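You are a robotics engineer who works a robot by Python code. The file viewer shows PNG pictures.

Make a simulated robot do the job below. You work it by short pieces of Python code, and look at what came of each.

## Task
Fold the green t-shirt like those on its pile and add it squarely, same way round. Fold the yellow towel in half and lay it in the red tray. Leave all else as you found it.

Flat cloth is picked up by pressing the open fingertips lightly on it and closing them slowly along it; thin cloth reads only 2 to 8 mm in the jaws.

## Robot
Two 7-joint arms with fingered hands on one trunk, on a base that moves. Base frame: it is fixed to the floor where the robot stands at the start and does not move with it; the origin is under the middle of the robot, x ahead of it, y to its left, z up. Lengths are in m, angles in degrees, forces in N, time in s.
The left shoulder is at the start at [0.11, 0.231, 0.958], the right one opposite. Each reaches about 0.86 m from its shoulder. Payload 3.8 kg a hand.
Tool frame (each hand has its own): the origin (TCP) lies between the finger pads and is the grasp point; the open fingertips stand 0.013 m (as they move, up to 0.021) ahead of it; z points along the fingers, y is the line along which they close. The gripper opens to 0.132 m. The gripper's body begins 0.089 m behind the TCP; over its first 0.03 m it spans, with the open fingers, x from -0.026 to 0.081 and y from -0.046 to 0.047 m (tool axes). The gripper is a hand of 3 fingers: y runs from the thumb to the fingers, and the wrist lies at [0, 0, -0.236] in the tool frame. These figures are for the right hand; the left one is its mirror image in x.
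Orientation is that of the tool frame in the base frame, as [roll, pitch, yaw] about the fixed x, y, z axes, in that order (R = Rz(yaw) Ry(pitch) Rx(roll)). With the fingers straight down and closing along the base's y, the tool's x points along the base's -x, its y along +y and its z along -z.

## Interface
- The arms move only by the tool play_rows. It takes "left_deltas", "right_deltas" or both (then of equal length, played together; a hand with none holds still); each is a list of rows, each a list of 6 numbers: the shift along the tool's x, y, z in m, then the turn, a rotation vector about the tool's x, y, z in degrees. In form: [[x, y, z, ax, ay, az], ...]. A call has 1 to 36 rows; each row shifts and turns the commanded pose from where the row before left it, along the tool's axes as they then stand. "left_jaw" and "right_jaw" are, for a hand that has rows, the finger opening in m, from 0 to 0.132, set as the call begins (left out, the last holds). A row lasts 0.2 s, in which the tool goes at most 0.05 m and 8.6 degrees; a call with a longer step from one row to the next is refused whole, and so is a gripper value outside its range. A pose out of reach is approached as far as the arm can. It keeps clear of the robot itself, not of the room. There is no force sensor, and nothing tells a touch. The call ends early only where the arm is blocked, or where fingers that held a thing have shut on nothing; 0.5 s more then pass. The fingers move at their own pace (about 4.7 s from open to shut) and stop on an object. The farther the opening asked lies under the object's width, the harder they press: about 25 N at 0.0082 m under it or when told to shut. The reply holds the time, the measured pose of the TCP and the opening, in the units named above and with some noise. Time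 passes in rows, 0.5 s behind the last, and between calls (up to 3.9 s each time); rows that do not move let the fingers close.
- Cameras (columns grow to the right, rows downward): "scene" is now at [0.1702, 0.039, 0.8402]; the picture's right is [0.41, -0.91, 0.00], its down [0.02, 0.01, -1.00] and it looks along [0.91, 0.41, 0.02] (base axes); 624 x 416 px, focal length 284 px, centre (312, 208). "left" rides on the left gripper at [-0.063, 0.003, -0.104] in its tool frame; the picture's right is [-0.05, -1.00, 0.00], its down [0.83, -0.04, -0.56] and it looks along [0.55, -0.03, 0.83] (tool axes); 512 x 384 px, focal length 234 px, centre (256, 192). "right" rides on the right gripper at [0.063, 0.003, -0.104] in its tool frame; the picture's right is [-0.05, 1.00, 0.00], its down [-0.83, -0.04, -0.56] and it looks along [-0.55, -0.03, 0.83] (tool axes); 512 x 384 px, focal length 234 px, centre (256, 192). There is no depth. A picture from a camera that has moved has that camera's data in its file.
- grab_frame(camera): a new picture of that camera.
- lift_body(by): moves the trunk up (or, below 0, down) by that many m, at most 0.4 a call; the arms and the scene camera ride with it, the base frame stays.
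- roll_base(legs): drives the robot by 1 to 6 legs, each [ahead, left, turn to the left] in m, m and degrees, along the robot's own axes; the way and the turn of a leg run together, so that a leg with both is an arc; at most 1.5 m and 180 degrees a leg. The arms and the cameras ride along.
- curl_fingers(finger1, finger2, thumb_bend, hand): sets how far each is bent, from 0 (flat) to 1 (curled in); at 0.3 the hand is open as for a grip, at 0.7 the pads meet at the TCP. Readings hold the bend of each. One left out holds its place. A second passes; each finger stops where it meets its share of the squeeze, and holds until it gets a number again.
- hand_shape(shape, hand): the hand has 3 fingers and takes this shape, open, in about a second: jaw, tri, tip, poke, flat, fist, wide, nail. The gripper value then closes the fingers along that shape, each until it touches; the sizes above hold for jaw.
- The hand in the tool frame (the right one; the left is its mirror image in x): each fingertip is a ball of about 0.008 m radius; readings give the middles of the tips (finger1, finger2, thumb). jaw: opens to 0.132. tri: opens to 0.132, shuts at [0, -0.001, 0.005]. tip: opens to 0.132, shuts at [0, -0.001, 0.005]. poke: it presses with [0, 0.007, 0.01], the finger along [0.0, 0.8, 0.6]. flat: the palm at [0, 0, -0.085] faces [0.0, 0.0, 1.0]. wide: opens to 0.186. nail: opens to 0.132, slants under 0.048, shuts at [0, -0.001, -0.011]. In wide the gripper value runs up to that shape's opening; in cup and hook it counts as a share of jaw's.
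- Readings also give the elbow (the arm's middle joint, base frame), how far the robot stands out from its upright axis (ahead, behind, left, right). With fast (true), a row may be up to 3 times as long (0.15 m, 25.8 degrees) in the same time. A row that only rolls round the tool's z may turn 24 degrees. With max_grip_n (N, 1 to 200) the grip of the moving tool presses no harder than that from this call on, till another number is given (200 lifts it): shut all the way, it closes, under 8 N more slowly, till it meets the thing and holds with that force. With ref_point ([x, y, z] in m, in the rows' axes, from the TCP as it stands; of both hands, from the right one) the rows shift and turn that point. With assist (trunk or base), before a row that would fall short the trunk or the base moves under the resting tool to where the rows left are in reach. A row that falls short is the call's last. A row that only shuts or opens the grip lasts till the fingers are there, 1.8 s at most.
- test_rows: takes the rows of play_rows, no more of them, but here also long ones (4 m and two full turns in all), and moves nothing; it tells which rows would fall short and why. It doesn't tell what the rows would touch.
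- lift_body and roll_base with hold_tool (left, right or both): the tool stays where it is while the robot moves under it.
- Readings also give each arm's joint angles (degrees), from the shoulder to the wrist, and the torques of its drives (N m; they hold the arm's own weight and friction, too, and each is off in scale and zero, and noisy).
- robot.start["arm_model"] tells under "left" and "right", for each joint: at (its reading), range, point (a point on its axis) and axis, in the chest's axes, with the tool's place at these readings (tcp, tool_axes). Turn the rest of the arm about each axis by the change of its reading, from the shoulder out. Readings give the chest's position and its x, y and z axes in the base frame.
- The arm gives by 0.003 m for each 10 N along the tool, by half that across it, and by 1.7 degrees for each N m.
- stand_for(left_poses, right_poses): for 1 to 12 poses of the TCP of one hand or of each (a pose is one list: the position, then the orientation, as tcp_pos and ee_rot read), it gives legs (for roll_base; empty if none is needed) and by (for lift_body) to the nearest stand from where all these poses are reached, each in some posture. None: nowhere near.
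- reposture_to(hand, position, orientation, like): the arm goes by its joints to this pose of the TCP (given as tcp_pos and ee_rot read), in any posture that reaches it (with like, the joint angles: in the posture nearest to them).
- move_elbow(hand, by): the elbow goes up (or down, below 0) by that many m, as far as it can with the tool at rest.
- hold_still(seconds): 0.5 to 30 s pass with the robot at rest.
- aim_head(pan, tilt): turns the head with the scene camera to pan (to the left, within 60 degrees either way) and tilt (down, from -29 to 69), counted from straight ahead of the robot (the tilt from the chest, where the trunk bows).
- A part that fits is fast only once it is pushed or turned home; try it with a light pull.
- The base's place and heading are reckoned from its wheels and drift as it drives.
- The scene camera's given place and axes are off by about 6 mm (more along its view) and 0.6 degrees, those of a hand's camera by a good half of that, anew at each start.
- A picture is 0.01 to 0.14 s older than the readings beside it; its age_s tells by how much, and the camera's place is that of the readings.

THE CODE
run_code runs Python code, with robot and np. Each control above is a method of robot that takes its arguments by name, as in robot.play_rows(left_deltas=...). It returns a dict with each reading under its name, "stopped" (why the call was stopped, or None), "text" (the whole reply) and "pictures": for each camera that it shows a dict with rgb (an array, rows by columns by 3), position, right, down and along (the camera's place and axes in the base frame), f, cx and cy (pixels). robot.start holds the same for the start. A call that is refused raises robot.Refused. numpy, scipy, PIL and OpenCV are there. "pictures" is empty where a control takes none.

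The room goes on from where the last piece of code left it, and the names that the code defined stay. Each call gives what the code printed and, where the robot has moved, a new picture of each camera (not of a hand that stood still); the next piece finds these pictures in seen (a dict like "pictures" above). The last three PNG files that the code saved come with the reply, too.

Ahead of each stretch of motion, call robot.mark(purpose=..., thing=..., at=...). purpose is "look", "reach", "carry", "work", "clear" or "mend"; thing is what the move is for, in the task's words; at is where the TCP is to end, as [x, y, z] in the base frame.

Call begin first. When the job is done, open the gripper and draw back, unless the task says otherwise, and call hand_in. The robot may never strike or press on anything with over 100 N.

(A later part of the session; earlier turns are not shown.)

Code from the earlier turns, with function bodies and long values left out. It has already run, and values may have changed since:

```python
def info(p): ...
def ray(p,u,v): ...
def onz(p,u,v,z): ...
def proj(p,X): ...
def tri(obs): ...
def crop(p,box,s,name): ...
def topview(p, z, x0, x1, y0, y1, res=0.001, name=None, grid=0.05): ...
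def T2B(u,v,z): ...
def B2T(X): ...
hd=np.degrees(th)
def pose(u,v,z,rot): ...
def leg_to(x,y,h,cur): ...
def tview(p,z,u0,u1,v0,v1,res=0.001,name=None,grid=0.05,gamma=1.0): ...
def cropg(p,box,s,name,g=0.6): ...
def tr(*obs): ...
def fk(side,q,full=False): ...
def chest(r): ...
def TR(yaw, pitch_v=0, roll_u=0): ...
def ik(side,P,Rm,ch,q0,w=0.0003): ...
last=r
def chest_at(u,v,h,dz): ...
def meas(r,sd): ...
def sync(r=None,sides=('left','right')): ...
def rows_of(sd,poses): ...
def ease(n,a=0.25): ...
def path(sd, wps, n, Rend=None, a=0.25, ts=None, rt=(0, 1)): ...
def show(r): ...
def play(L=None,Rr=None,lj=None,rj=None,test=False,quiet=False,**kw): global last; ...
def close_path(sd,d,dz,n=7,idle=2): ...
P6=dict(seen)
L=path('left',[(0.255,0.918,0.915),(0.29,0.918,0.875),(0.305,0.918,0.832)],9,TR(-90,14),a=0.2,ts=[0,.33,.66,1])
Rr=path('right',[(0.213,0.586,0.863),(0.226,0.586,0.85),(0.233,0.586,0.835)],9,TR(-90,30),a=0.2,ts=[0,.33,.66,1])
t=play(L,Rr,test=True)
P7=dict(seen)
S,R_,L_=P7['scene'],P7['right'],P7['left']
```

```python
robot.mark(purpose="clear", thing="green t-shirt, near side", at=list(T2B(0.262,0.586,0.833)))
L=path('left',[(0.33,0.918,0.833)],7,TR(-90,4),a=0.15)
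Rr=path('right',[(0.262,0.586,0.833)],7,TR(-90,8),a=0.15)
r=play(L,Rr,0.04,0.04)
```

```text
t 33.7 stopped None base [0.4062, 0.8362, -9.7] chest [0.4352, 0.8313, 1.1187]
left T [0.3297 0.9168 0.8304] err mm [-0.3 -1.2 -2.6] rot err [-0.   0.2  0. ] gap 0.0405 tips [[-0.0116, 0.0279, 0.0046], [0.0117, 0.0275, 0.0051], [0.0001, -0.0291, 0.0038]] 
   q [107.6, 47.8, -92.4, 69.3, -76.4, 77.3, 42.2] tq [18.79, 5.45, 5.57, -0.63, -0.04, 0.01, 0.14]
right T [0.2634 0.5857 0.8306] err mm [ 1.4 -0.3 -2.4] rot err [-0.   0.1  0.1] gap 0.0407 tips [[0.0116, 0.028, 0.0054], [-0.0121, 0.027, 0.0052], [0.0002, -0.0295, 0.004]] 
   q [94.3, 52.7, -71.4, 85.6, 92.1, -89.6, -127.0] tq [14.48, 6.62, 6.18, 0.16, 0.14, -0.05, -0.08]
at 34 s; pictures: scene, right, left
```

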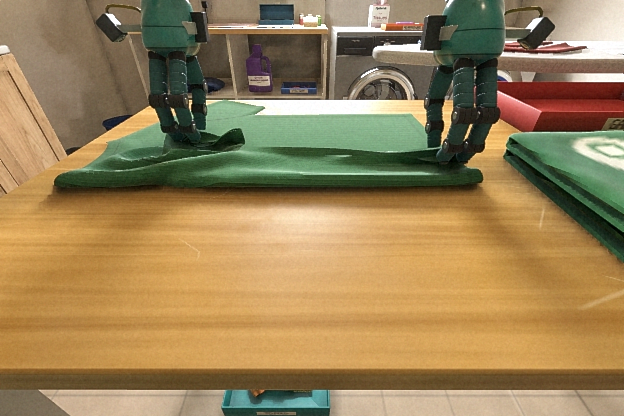

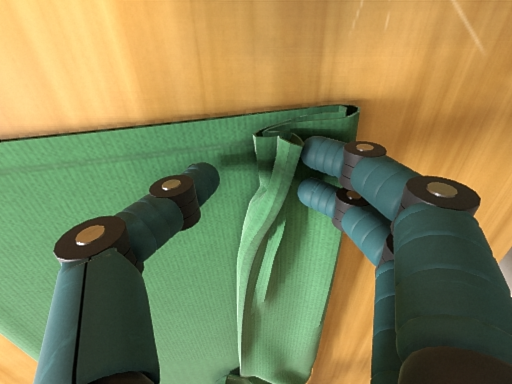

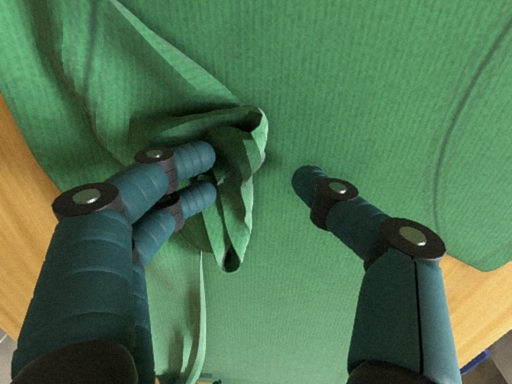

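```python
robot.mark(purpose="work", thing="green t-shirt, smooth the near flap", at=list(T2B(0.315,0.586,0.831)))
L=path('left',[(0.385,0.918,0.83)],7,TR(-90,-3),a=0.2)
Rr=path('right',[(0.312,0.586,0.831)],7,TR(-90,0),a=0.2)
r=play(L,Rr)
```

```text
t 35.6 stopped None base [0.4062, 0.8362, -9.7] chest [0.4353, 0.8313, 1.1187]
left T [0.3847 0.9169 0.8279] err mm [-0.3 -1.1 -2.1] rot err [-0.1  0.3  0. ] gap 0.0405 tips [[-0.0116, 0.0279, 0.0046], [0.0117, 0.0275, 0.0051], [0.0001, -0.0291, 0.0038]] 
   q [107.2, 42.9, -91.8, 58.2, -79.6, 73.5, 37.2] tq [18.76, 5.41, 5.1, -0.67, -0.17, -0.06, 0.11]
right T [0.3134 0.5855 0.8289] err mm [ 1.4 -0.5 -2.1] rot err [-0.   0.1  0. ] gap 0.0407 tips [[0.0116, 0.028, 0.0054], [-0.0121, 0.027, 0.0052], [0.0002, -0.0295, 0.004]] 
   q [95.0, 50.7, -71.2, 80.5, 85.7, -85.1, -129.6] tq [15.26, 6.77, 5.98, 0.49, -0.02, 0.07, -0.05]
at 36 s; pictures: scene, right, left
```

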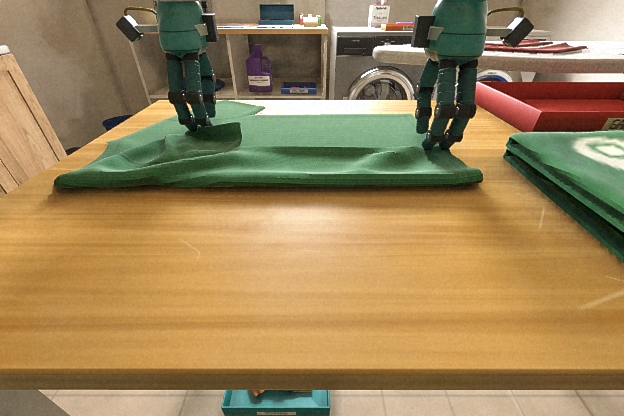

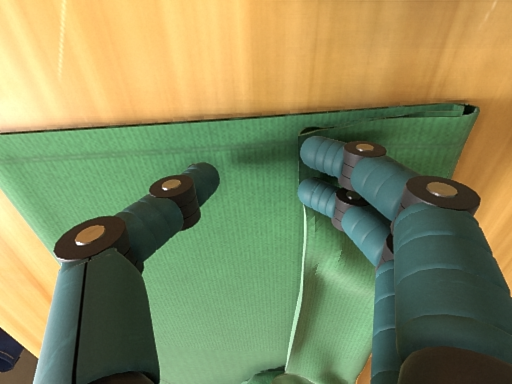

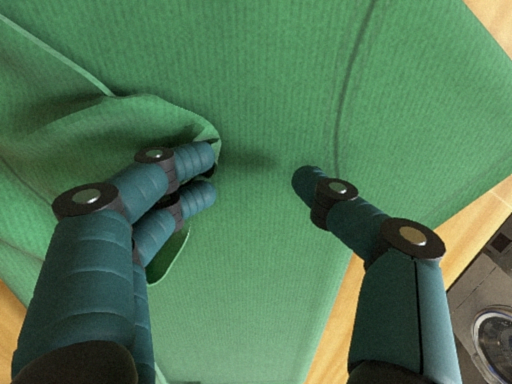

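```python
robot.mark(purpose="clear", thing="green t-shirt, near flap", at=list(T2B(0.335,0.586,0.92)))
L=path('left',[(0.405,0.918,0.83),(0.415,0.918,0.85),(0.405,0.918,0.92)],8,TR(-90,-4),a=0.2,ts=[0,.35,.6,1])
Rr=path('right',[(0.325,0.586,0.832),(0.335,0.586,0.855),(0.335,0.586,0.92)],8,TR(-90,0),a=0.2,ts=[0,.35,.6,1])
r=play(L,Rr)
```

```text
t 37.8 stopped None base [0.4062, 0.8362, -9.7] chest [0.4354, 0.8314, 1.1184]
left T [0.4048 0.9174 0.917 ] err mm [-0.2 -0.6 -3. ] rot err [-0.1  0.2 -0.1] gap 0.0405 tips [[-0.0116, 0.0279, 0.0046], [0.0117, 0.0275, 0.0051], [0.0001, -0.0291, 0.0038]] 
   q [115.2, 42.9, -91.5, 52.5, -75.6, 80.9, 33.0] tq [19.16, 4.51, 5.0, -1.63, -0.08, 0.09, 0.08]
right T [0.3356 0.586  0.9175] err mm [ 0.6 -0.  -2.5] rot err [0.1 0.1 0. ] gap 0.0407 tips [[0.0116, 0.028, 0.0054], [-0.0121, 0.027, 0.0052], [0.0002, -0.0295, 0.004]] 
   q [103.8, 50.5, -69.4, 74.2, 91.1, -93.0, -133.5] tq [15.93, 6.28, 6.13, 0.13, 0.03, -0.08, -0.05]
at 38 s; pictures: scene, right, left
```

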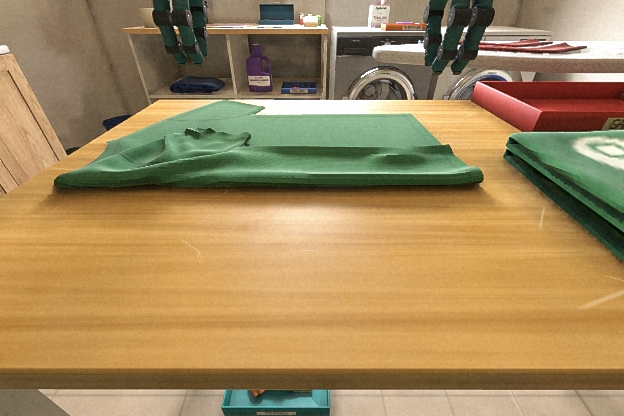

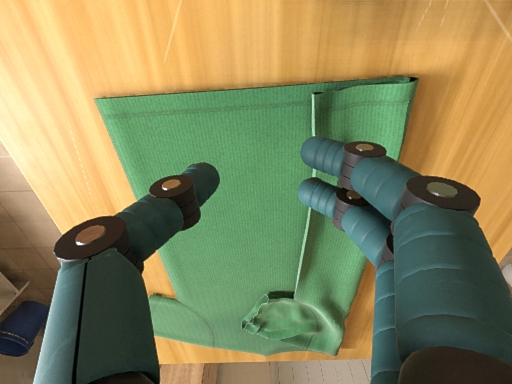

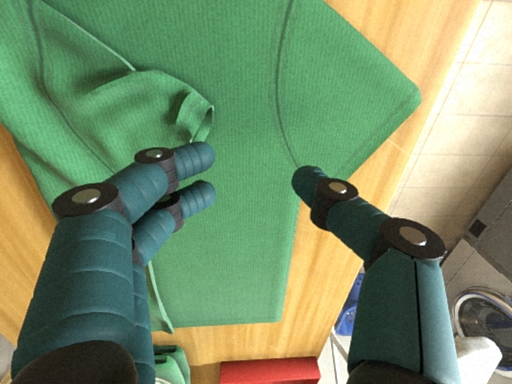

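```python
P8=dict(seen); S,R_,L_=P8['scene'],P8['right'],P8['left']
tview(R_,0.808,0.1,0.62,0.5,1.12,0.0006,'a.png')
tview(L_,0.808,0.1,0.62,0.5,1.12,0.0006,'b.png')
crop(S,(30,90,530,210),3,'c.png')
```

```text
at 38 s; pictures: a.png, b.png, c.png
```

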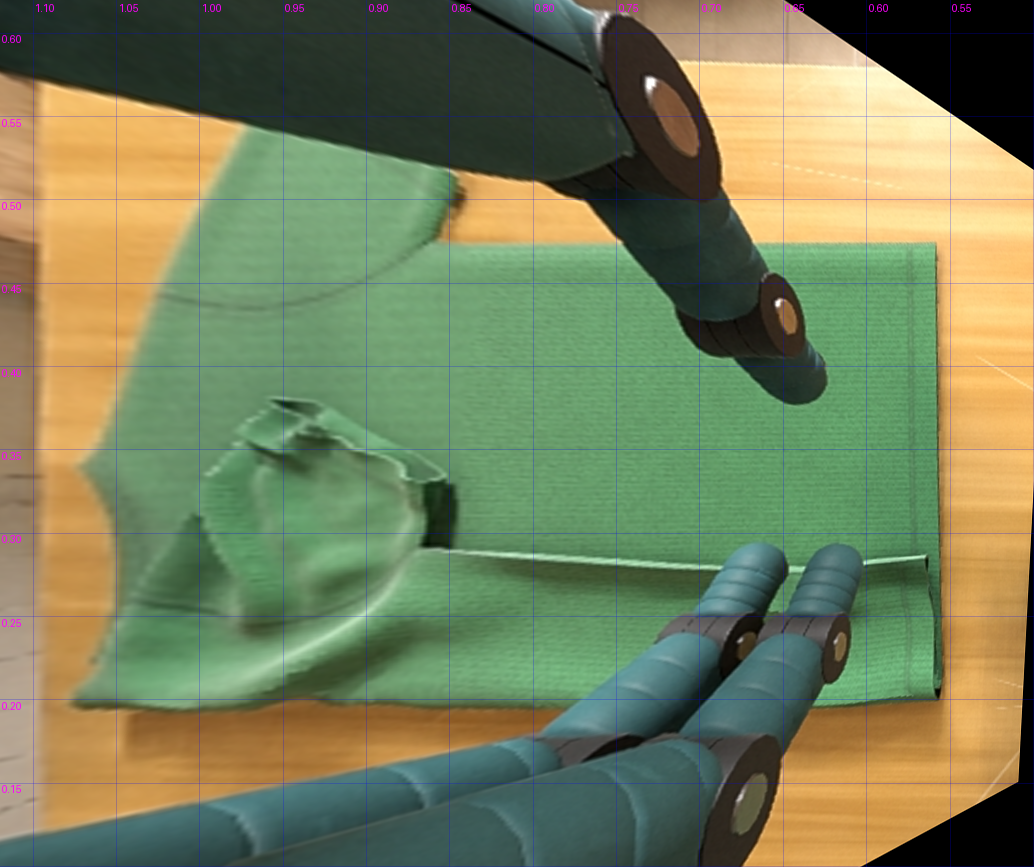

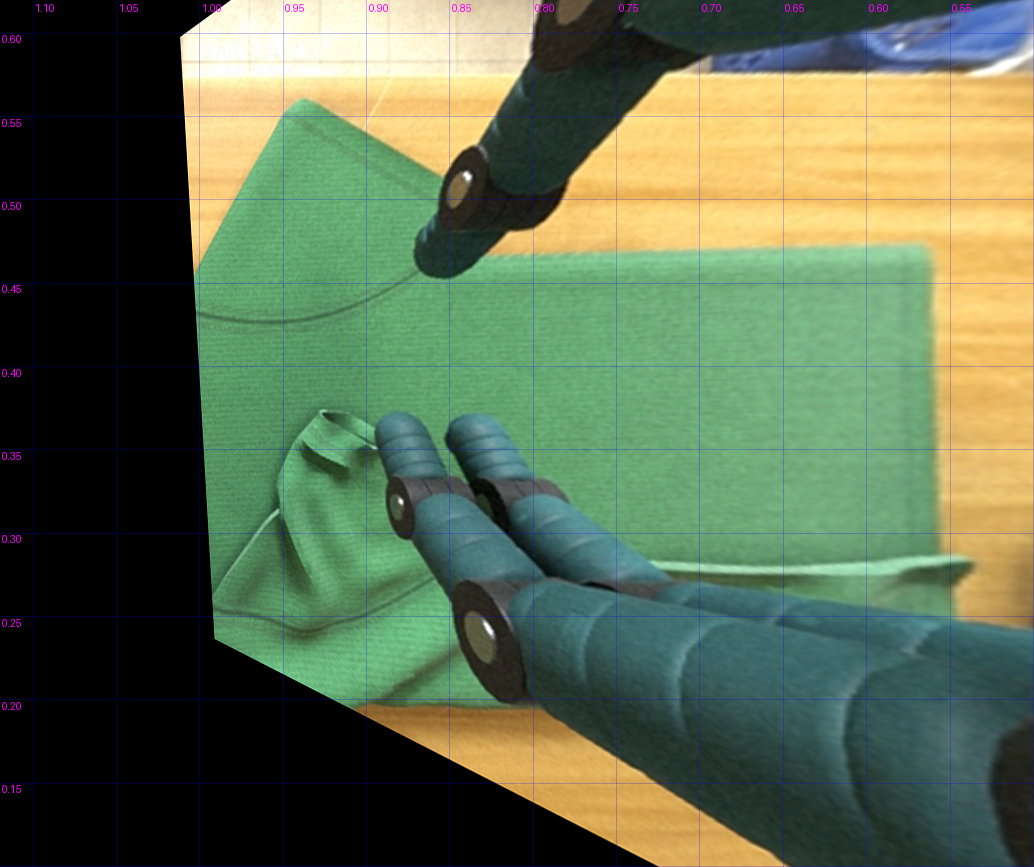

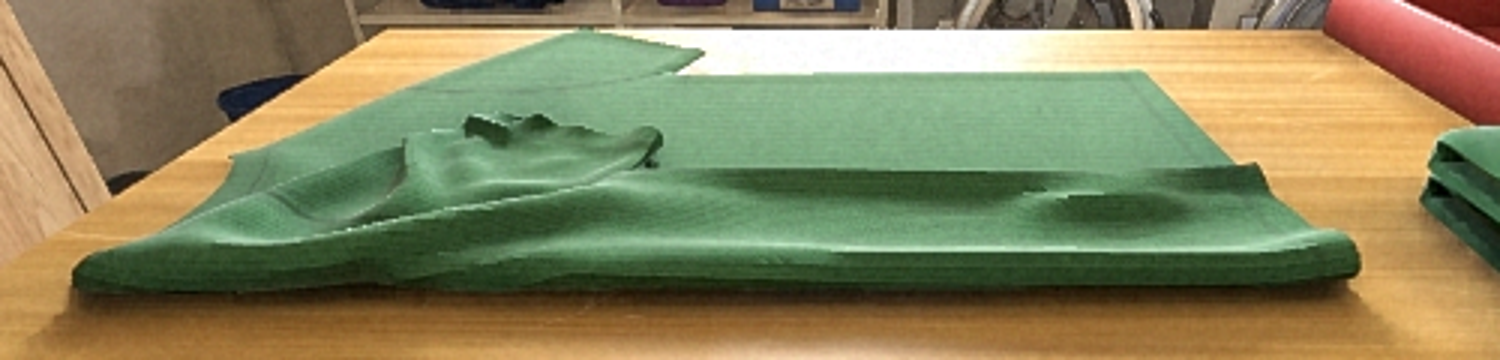

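```python
ql=np.array(last['left_joint angles']); qr=np.array(last['right_joint angles'])
for (ru,rv,h,dz) in [(-0.15,0.75,0,-0.06),(-0.16,0.73,-6,-0.06),(-0.17,0.72,-8,-0.06)]:
    ch=chest_at(ru,rv,h,dz); print(ru,rv,h,dz)
    for sd,q,pts in (('left',ql,[(0.539,0.917,0.815,3),(0.39,0.917,0.94,0),(0.26,0.917,0.84,-5),(0.19,0.917,0.84,0)]),('right',qr,[(0.464,0.585,0.815,3),(0.35,0.585,0.83,-20),(0.27,0.585,0.83,0)])):
        for p in pts:
            q,e=ik(sd,T2B(*p[:3]),TR(-90,p[3]),ch,q); print(sd,p,np.round(q),round(e,4))
```

```text
-0.15 0.75 0 -0.06
left (0.539, 0.917, 0.815, 3) [105.  21. -88.  11. -76.  83.  12.] 0.0086
left (0.39, 0.917, 0.94, 0) [115.  61. -87.  92. -77.  84.  55.] 0.0
left (0.26, 0.917, 0.84, -5) [105.  69. -90. 128. -98.  72.  83.] 0.0
left (0.19, 0.917, 0.84, 0) [104.  71. -90. 138. -96.  73.  90.] 0.0
right (0.464, 0.585, 0.815, 3) [  97.   43.  -73.   62.   88.  -86. -140.] 0.0
right (0.35, 0.585, 0.83, -20) [  84.   63.  -67.  120.   60.  -81. -102.] 0.0
right (0.27, 0.585, 0.83, 0) [  84.   63.  -65.  120.   81.  -88. -105.] 0.0
-0.16 0.73 -6 -0.06
left (0.539, 0.917, 0.815, 3) [103.  34. -91.  23. -73.  82.  15.] 0.0
left (0.39, 0.917, 0.94, 0) [114.  72. -88.  97. -77.  83.  54.] 0.0
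left (0.26, 0.917, 0.84, -5) [103.  81. -92. 132. -99.  70.  81.] 0.0
left (0.19, 0.917, 0.84, 0) [102.  83. -92. 142. -97.  71.  88.] 0.0
right (0.464, 0.585, 0.815, 3) [ 102.   26.  -74.   42.   88.  -86. -149.] 0.0
right (0.35, 0.585, 0.83, -20) [  88.   51.  -68.  111.   60.  -83. -106.] 0.0
right (0.27, 0.585, 0.83, 0) [  87.   50.  -65.  111.   79.  -92. -108.] 0.0
-0.17 0.72 -8 -0.06
left (0.539, 0.917, 0.815, 3) [102.  36. -90.  20. -73.  83.  12.] 0.0
left (0.39, 0.917, 0.94, 0) [113.  75. -87.  97. -77.  83.  52.] 0.0
left (0.26, 0.917, 0.84, -5) [101.  85. -91. 132. -98.  69.  79.] 0.0
left (0.19, 0.917, 0.84, 0) [101.  88. -92. 142. -97.  70.  85.] 0.0
right (0.464, 0.585, 0.815, 3) [ 105.   14.  -74.   21.   88.  -86. -159.] 0.0
right (0.35, 0.585, 0.83, -20) [  88.   45.  -66.  106.   59.  -85. -109.] 0.0
right (0.27, 0.585, 0.83, 0) [  88.   45.  -64.  106.   78.  -94. -110.] 0.0
at 38 s; pictures: none, as the robot has not moved
```

```python
def drive(u,v,h,**kw):
    global last
    t=T2B(u,v,0); leg=leg_to(t[0],t[1],hd+h,last['robot x, y, heading'])
    r=robot.roll_base(legs=[leg],**kw); last=r
    x,y,hh=r['robot x, y, heading']; print('drive',np.round(leg,3),'->',B2T([x,y,0])[:2],hh-hd,r['stopped'])
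    sync(); return r
robot.mark(purpose="reach", thing="green t-shirt, far sleeve and hem", at=list(T2B(0.464,0.585,0.85)))
r=drive(-0.148,0.748,-4.5)
L=path('left',[(0.528,0.902,0.85)],6,TR(-90,2),a=0.35)
Rr=path('right',[(0.464,0.585,0.85)],6,TR(-90,3),a=0.35)
t=play(L,Rr,test=True)
if 'every row' in t['text'] and not r['stopped']: r=play(L,Rr,0.036,0.036)
```

```text
drive [ 0.116  0.003 -4.63 ] -> [-0.1428  0.7496] -4.669853863459954 None
every row is in reach
left fingertips at the last pose, as now bent (base frame): [[1.188, 0.867, 0.846], [1.183, 0.844, 0.846], [1.242, 0.846, 0.845]]
right fingertips at the last pose, as now bent (base frame): [[1.066, 0.542, 0.846], [1.07, 0.566, 0.846], [1.124, 0.544, 0.844]]
t 41.2 stopped None base [0.5262, 0.8152, -14.5] chest [0.55, 0.8066, 1.1185]
left T [0.5286 0.9019 0.8497] err mm [ 0.6 -0.1 -0.3] rot err [-0.   0.   0.1] gap 0.037 tips [[-0.0124, 0.0262, 0.005], [0.0119, 0.0265, 0.0058], [0.0001, -0.0266, 0.0044]] 
   q [108.1, 41.7, -91.9, 45.2, -74.0, 80.9, 29.8] tq [18.83, 4.74, 4.15, -1.46, -0.08, 0.0, 0.04]
right T [0.4644 0.5845 0.8498] err mm [ 0.4 -0.5 -0.2] rot err [ 0.1 -0.  -0.1] gap 0.036 tips [[0.0128, 0.0263, 0.005], [-0.0113, 0.0257, 0.0044], [0.0001, -0.0262, 0.0044]] 
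   q [101.9, 35.9, -71.4, 56.1, 88.2, -89.9, -143.0] tq [16.99, 6.38, 5.0, 0.5, 0.07, 0.02, -0.04]
at 41 s; pictures: scene, right, left
```

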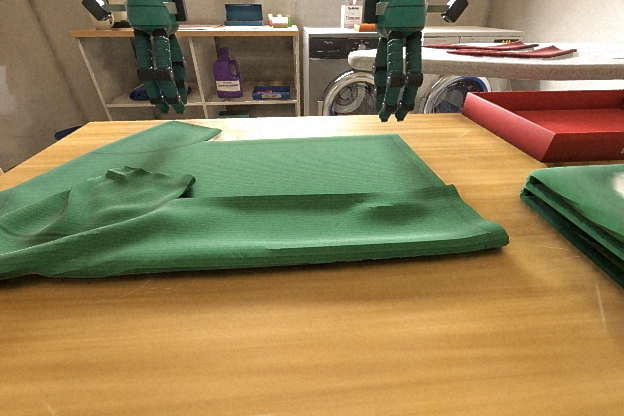

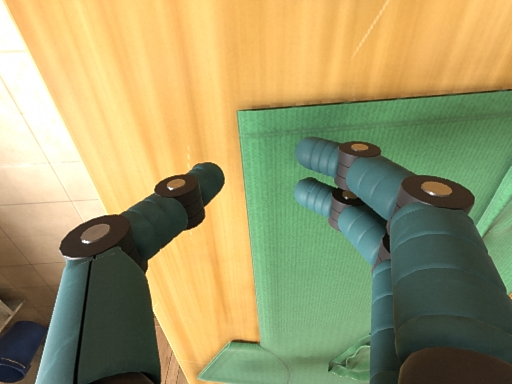

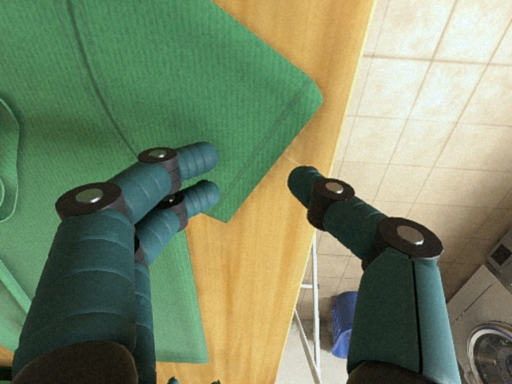

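```python
P9=dict(seen); S,R_,L_=P9['scene'],P9['right'],P9['left']
print('hem',B2T(onz(R_,237,111,0.805)),'tip',B2T(onz(L_,323,98,0.805)),'under',B2T(onz(L_,226,222,0.805)),'edge',B2T(onz(L_,345,110,0.802)))
def tips(sd,r=None):
    r=r or last; P,Rm=meas(r,sd); return np.array([B2T(P+Rm@np.array(t)) for t in r[sd+'_fingertips']])
print(tips('left'));print(tips('right'))
print('fold',B2T(onz(S,508,245,0.805)),B2T(onz(S,200,267,0.805)))
```

```text
hem [0.4731 0.5572 0.805 ] tip [0.5645 0.9369 0.805 ] under [0.5052 0.8352 0.805 ] edge [0.5801 0.9302 0.802 ]
[[0.5022 0.9142 0.8456]
 [0.5019 0.8899 0.8448]
 [0.555  0.9018 0.8444]]
[[0.4379 0.5717 0.8462]
 [0.4386 0.5958 0.8468]
 [0.4904 0.5844 0.844 ]]
fold [0.2116 0.5536 0.805 ] [0.2075 0.8043 0.805 ]
at 41 s; pictures: none, as the robot has not moved
```

```python
L=path('left',[(0.533,0.909,0.816)],5,a=0.4)
Rr=path('right',[(0.461,0.584,0.8165)],5,a=0.4)
r=play(L,Rr); print(tips('left'));print(tips('right'))
```

```text
t 42.5 stopped None base [0.5262, 0.8152, -14.5] chest [0.5492, 0.8067, 1.1186]
left T [0.5335 0.9087 0.8167] err mm [ 0.5 -0.3  0.7] rot err [ 0.  -0.1  0.1] gap 0.037 tips [[-0.0124, 0.0262, 0.005], [0.012, 0.0262, 0.0043], [0.0001, -0.0266, 0.0044]] 
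   q [104.9, 39.1, -91.9, 40.2, -74.4, 78.7, 26.7] tq [17.39, 5.15, 3.56, -1.36, -0.13, 0.06, 0.04]
right T [0.462  0.5843 0.8182] err mm [1.  0.3 1.7] rot err [ 0.1 -0.2 -0.2] gap 0.0363 tips [[0.0128, 0.0263, 0.005], [-0.0113, 0.0257, 0.0044], [0.0001, -0.0262, 0.0044]] 
   q [99.0, 34.9, -71.7, 55.9, 86.4, -87.1, -143.0] tq [14.93, 4.98, 4.3, 0.13, 0.06, -0.02, -0.12]
[[0.5071 0.9211 0.8126]
 [0.5072 0.8967 0.8133]
 [0.5599 0.9087 0.8114]]
[[0.4355 0.5715 0.8145]
 [0.4362 0.5956 0.8151]
 [0.488  0.5841 0.8125]]
at 42 s; pictures: scene, right, left
```

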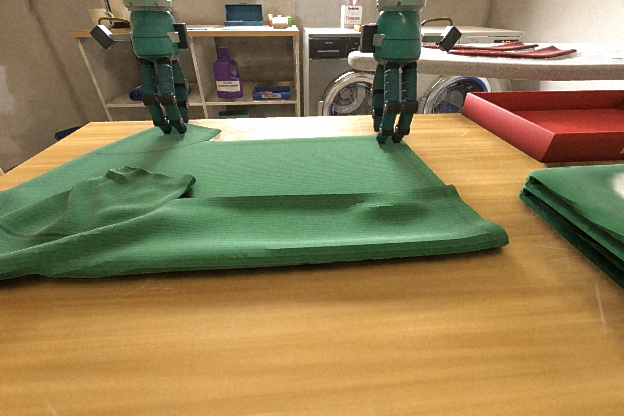

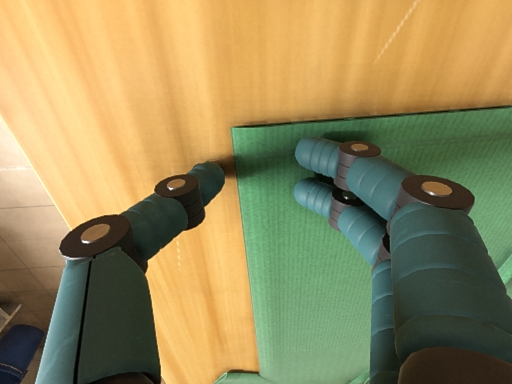

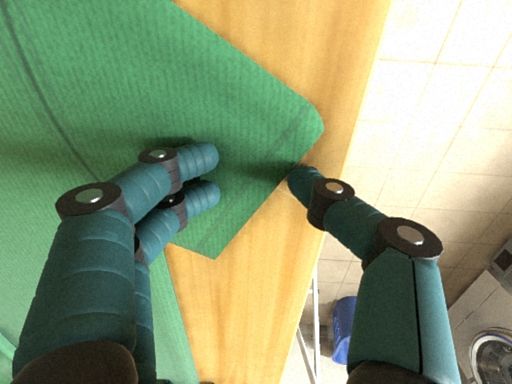

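```python
def close2(sd,d,dz,up=0.003,n=6,idle=1,nup=3):
    out=close_path(sd,d,dz,n,idle); p,Rm=out[-1]
    for i in range(1,nup+1): out.append((p+np.array([0,0,up*min(i/2,1)]),Rm))
    return out
robot.mark(purpose="work", thing="green t-shirt, pinch the far side", at=list(T2B(0.447,0.584,0.818)))
r=play(close2('left',(-0.014,0),-0.001),close2('right',(-0.014,0),-0.001),0.0,0.0)
```

```text
t 44.9 stopped None base [0.5262, 0.8152, -14.5] chest [0.5496, 0.8067, 1.1192]
left T [0.5192 0.9089 0.8178] err mm [ 0.2 -0.1 -0.2] rot err [-0.   0.   0.1] gap 0.0 tips [[-0.0121, 0.0053, 0.0062], [0.0118, 0.0047, 0.0056], [0.0001, -0.0056, 0.0054]] 
   q [105.0, 43.1, -92.3, 49.1, -75.2, 77.3, 31.5] tq [18.72, 5.97, 4.34, -0.98, -0.13, -0.05, 0.09]
right T [0.4473 0.584  0.8192] err mm [0.3 0.  0.7] rot err [ 0.1 -0.  -0.1] gap 0.0 tips [[0.0113, 0.0056, 0.006], [-0.012, 0.0054, 0.0059], [-0.0003, -0.0059, 0.006]] 
   q [98.6, 37.8, -72.9, 62.1, 87.4, -86.6, -139.6] tq [15.81, 5.4, 4.79, -0.1, -0.07, 0.03, -0.11]
at 45 s; pictures: scene, right, left
```

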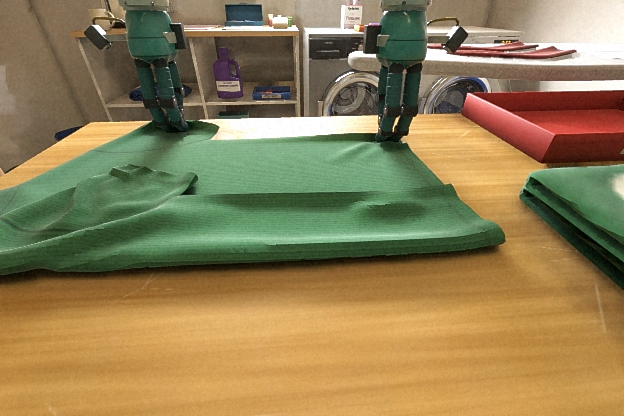

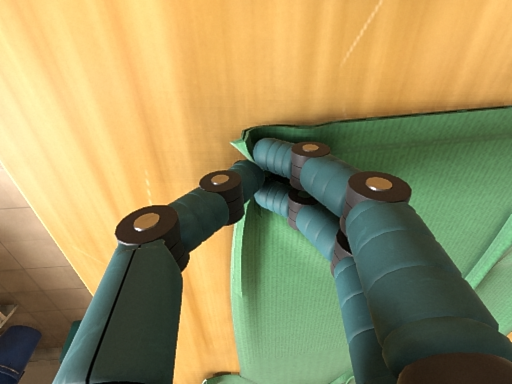

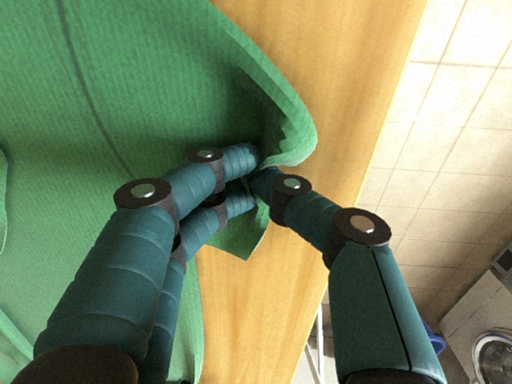

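```python
crop(seen['right'],(190,100,350,260),7,'a.png'); crop(seen['left'],(170,90,340,280),6,'b.png'); crop(seen['scene'],(120,90,440,160),5,'c.png')
```

```text
at 45 s; pictures: a.png, b.png, c.png
```

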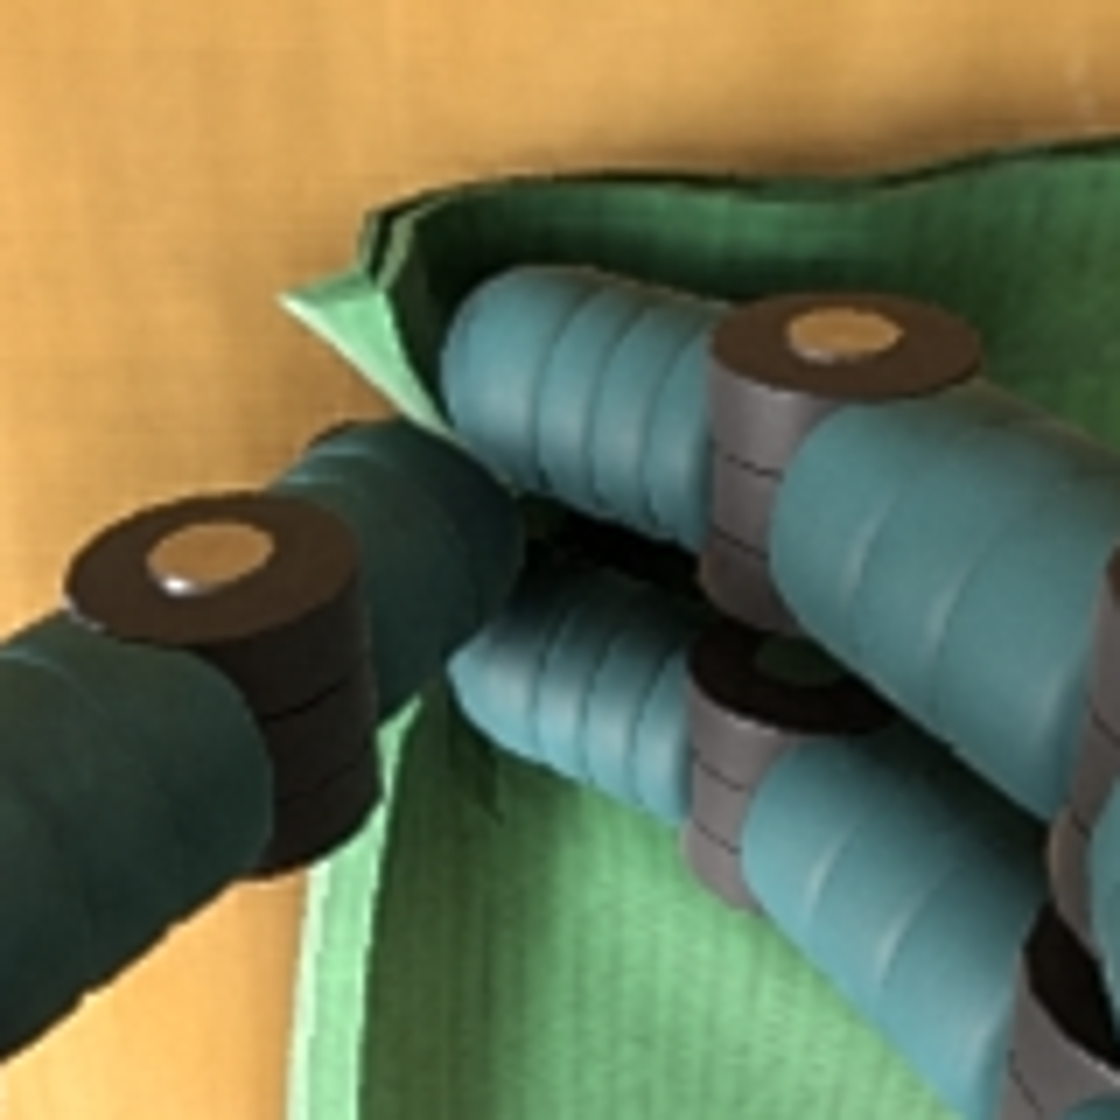

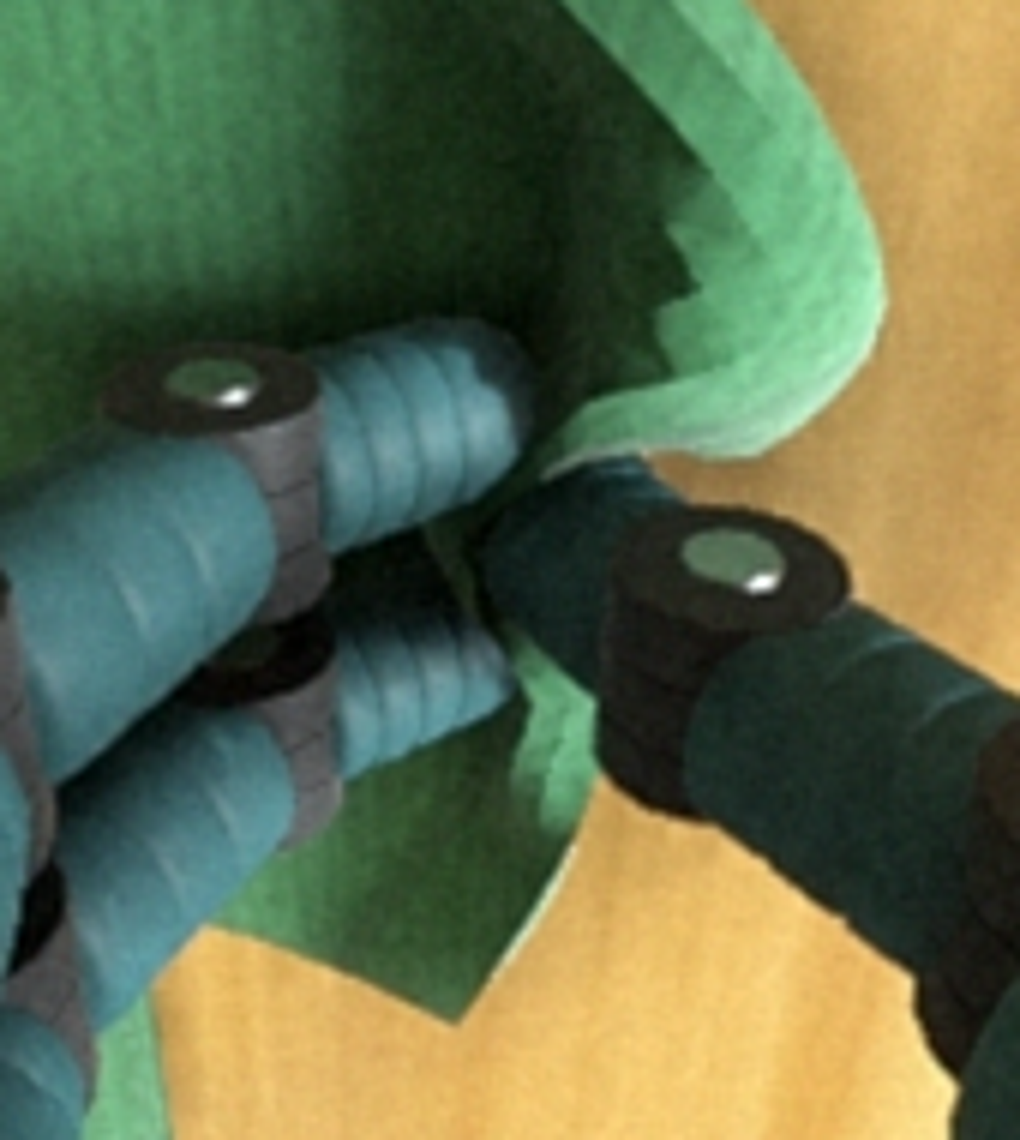

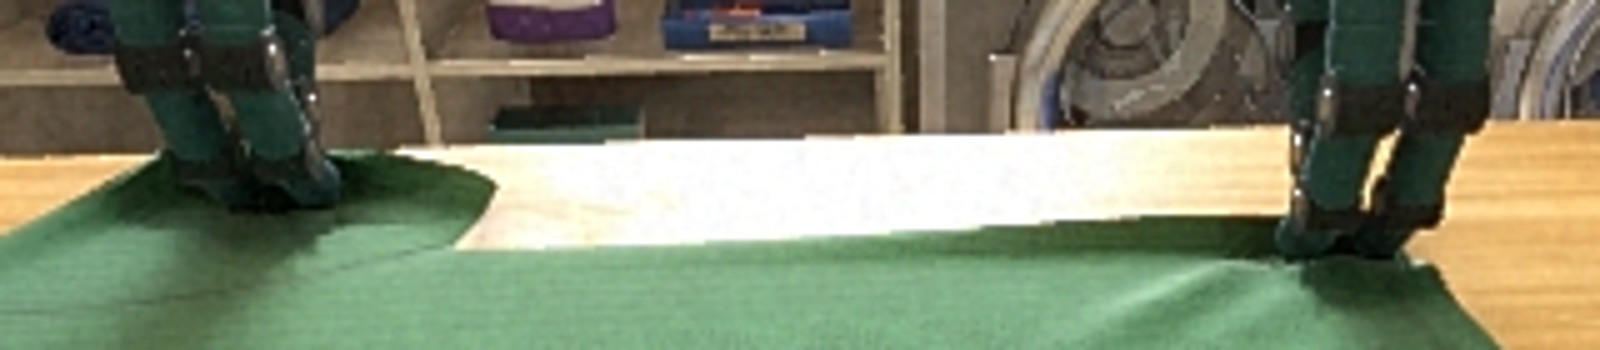

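```python
robot.mark(purpose="work", thing="green t-shirt, fold the far side in", at=list(T2B(0.35,0.584,0.83)))
L=path('left',[(0.50,0.909,0.865),(0.455,0.909,0.912),(0.385,0.909,0.935)],9,TR(-90,-3),a=0.2,ts=[0,.33,.66,1])
Rr=path('right',[(0.44,0.584,0.84),(0.422,0.584,0.858),(0.394,0.584,0.868)],9,TR(-90,-8),a=0.2,ts=[0,.33,.66,1])
r=play(L,Rr)
```

```text
t 47.5 stopped None base [0.5262, 0.8152, -14.5] chest [0.5498, 0.8067, 1.1194]
left T [0.3856 0.9083 0.9349] err mm [ 0.6 -0.7 -0.1] rot err [-0.   0.1  0.1] gap 0.0 tips [[-0.0121, 0.0053, 0.0062], [0.0118, 0.0047, 0.0056], [0.0001, -0.0056, 0.0054]] 
   q [118.0, 69.7, -91.9, 102.8, -78.3, 78.2, 61.3] tq [13.91, 2.81, 6.15, -1.68, 0.01, 0.09, 0.04]
right T [0.3952 0.5839 0.868 ] err mm [ 1.2 -0.1  0. ] rot err [ 0.1  0.3 -0.2] gap 0.0 tips [[0.0113, 0.0056, 0.006], [-0.0113, 0.0041, 0.0053], [-0.0003, -0.0059, 0.006]] 
   q [97.8, 52.1, -70.5, 95.1, 81.0, -84.4, -119.9] tq [14.5, 5.37, 6.35, -0.08, -0.1, 0.05, -0.11]
at 48 s; pictures: scene, right, left
```

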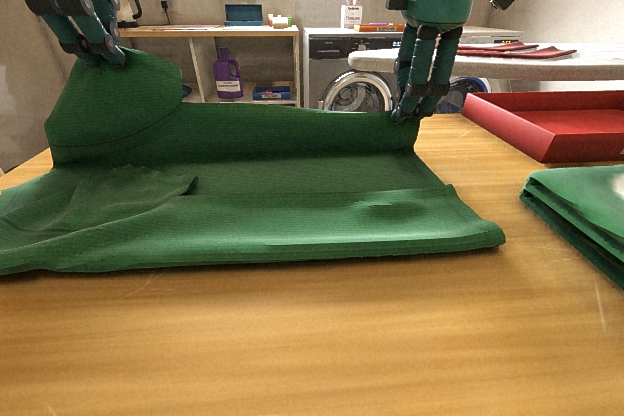

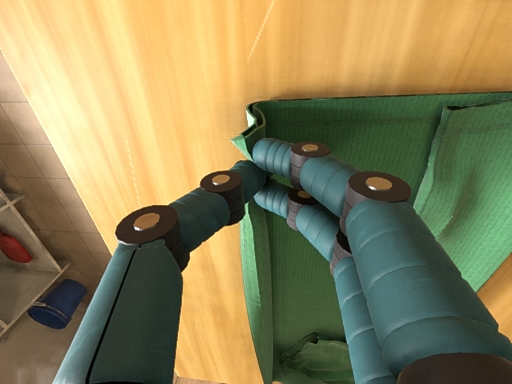

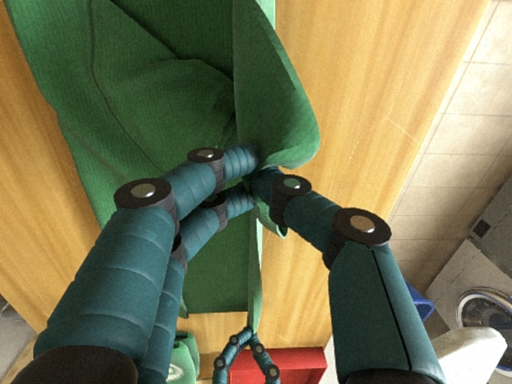

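```python
L=path('left',[(0.325,0.909,0.918),(0.285,0.909,0.882),(0.266,0.909,0.845)],9,TR(-90,-18),a=0.2,ts=[0,.33,.66,1])
Rr=path('right',[(0.371,0.584,0.862),(0.355,0.584,0.848),(0.346,0.584,0.833)],9,TR(-90,-30),a=0.2,ts=[0,.33,.66,1])
t=play(L,Rr,test=True)
if 'every row' in t['text']: r=play(L,Rr)
```

```text
every row is in reach
left fingertips at the last pose, as now bent (base frame): [[0.955, 0.914, 0.837], [0.952, 0.891, 0.839], [0.963, 0.901, 0.842]]
right fingertips at the last pose, as now bent (base frame): [[0.976, 0.557, 0.825], [0.981, 0.581, 0.826], [0.987, 0.567, 0.832]]
t 50.1 stopped None base [0.5262, 0.8152, -14.5] chest [0.5501, 0.8065, 1.1188]
left T [0.2664 0.9084 0.8449] err mm [ 0.4 -0.6 -0.1] rot err [-0.1  0.1  0.2] gap 0.0 tips [[-0.0121, 0.0053, 0.0062], [0.0118, 0.0047, 0.0056], [0.0004, -0.0064, 0.0036]] 
   q [109.3, 75.1, -99.3, 141.4, -117.5, 70.6, 101.9] tq [10.4, 2.9, 4.79, 0.47, -0.29, 0.02, 0.05]
right T [0.3472 0.5841 0.8327] err mm [ 1.2  0.1 -0.3] rot err [ 0.3  0.1 -0.2] gap 0.0 tips [[0.0113, 0.0056, 0.006], [-0.0113, 0.0041, 0.0053], [-0.0005, -0.005, 0.0059]] 
   q [89.8, 59.7, -76.8, 124.4, 47.9, -77.9, -93.5] tq [12.38, 6.13, 6.26, 1.04, -0.3, -0.06, -0.13]
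at 50 s; pictures: scene, right, left
```

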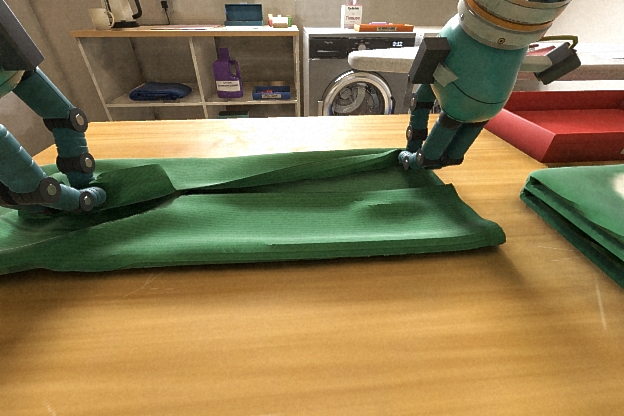

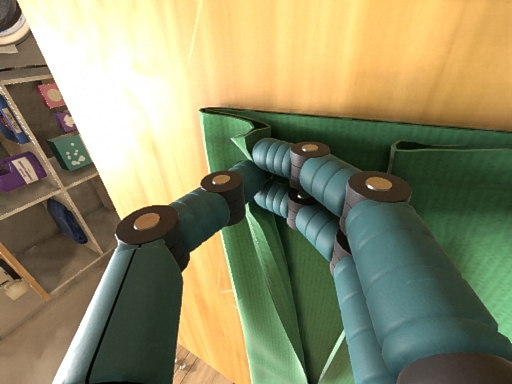

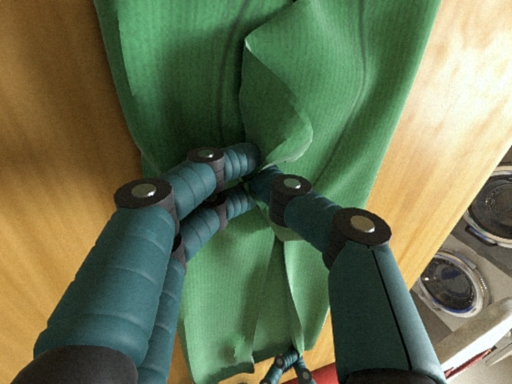

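```python
P10=dict(seen); S,R_,L_=P10['scene'],P10['right'],P10['left']
for uv in [(200,109),(222,230),(250,380)]: print('R far',B2T(onz(R_,*uv,0.811)))
for uv in [(440,2),(400,120),(365,205),(330,305)]: print('L far',B2T(onz(L_,*uv,0.812)))
for uv in [(94,2),(122,110),(140,170),(190,380)]: print('L near',B2T(onz(L_,*uv,0.812)))
tview(L_,0.812,0.1,0.5,0.5,1.12,0.0006,'b.png')
```

```text
R far [0.3976 0.5542 0.811 ]
R far [0.3982 0.6544 0.811 ]
R far [0.3983 0.9878 0.811 ]
L far [0.3804 0.9933 0.812 ]
L far [0.3855 0.9267 0.812 ]
L far [0.384  0.8496 0.812 ]
L far [0.3914 0.6842 0.812 ]
L near [0.2065 0.9792 0.812 ]
L near [0.2066 0.9385 0.812 ]
L near [0.2079 0.9056 0.812 ]
L near [0.2052 0.6005 0.812 ]
at 50 s; pictures: b.png
```

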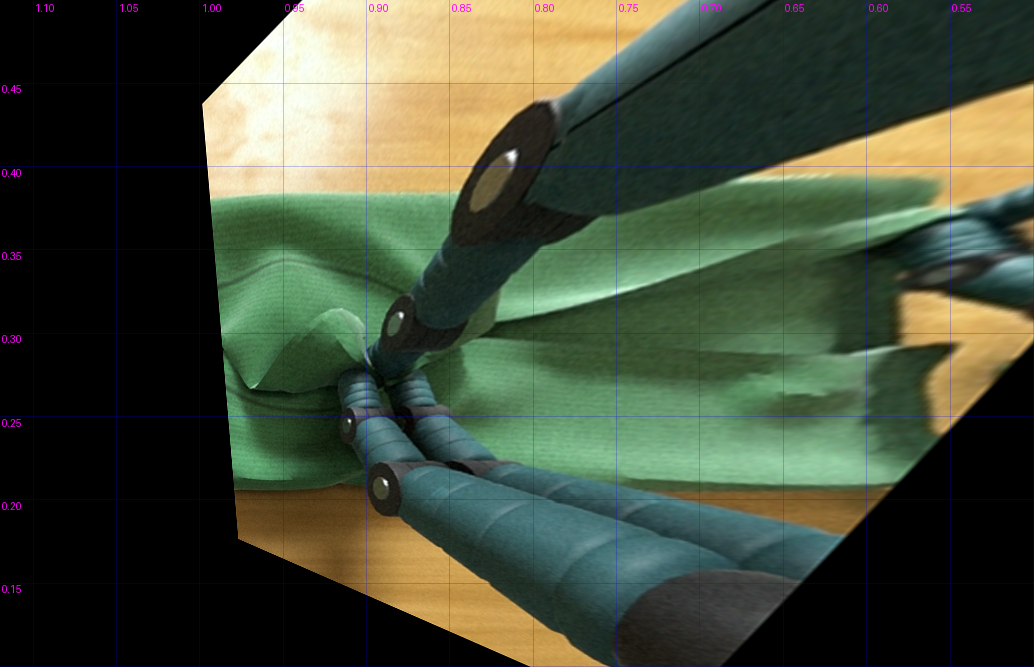

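```python
L=path('left',[(0.284,0.909,0.840)],4,TR(-90,-12),a=0.35)
Rr=path('right',[(0.349,0.584,0.832)],4,TR(-90,-20),a=0.35)
r=play(L,Rr,quiet=True)
robot.mark(purpose="clear", thing="green t-shirt, far side", at=list(T2B(0.32,0.584,0.835)))
L=path('left',[(0.268,0.909,0.843),(0.243,0.909,0.843)],8,TR(-90,6),a=0.15,ts=[0,.5,1])
Rr=path('right',[(0.335,0.584,0.834),(0.312,0.584,0.835)],8,TR(-90,12),a=0.15,ts=[0,.5,1])
r=play(L,Rr,0.024,0.024)
```

```text
t 53.3 stopped None base [0.5262, 0.8152, -14.5] chest [0.5498, 0.8067, 1.1186]
left T [0.2438 0.9088 0.8429] err mm [ 0.8 -0.2 -0.1] rot err [-0.1 -0.2  0. ] gap 0.0252 tips [[-0.012, 0.0201, 0.0057], [0.0123, 0.0198, 0.0055], [-0.0001, -0.0211, 0.0045]] 
   q [111.0, 73.7, -98.1, 126.9, -84.4, 69.0, 78.4] tq [11.83, 3.63, 5.45, 0.21, -0.01, -0.06, 0.11]
right T [0.3126 0.5845 0.8352] err mm [0.6 0.5 0.2] rot err [-0.   0.1  0. ] gap 0.0252 tips [[0.0122, 0.0197, 0.0053], [-0.0121, 0.0199, 0.0043], [0.0004, -0.0214, 0.0041]] 
   q [95.3, 51.0, -72.6, 94.5, 95.4, -91.2, -120.9] tq [14.64, 5.58, 6.22, 0.27, 0.15, -0.11, -0.05]
at 53 s; pictures: scene, right, left
```

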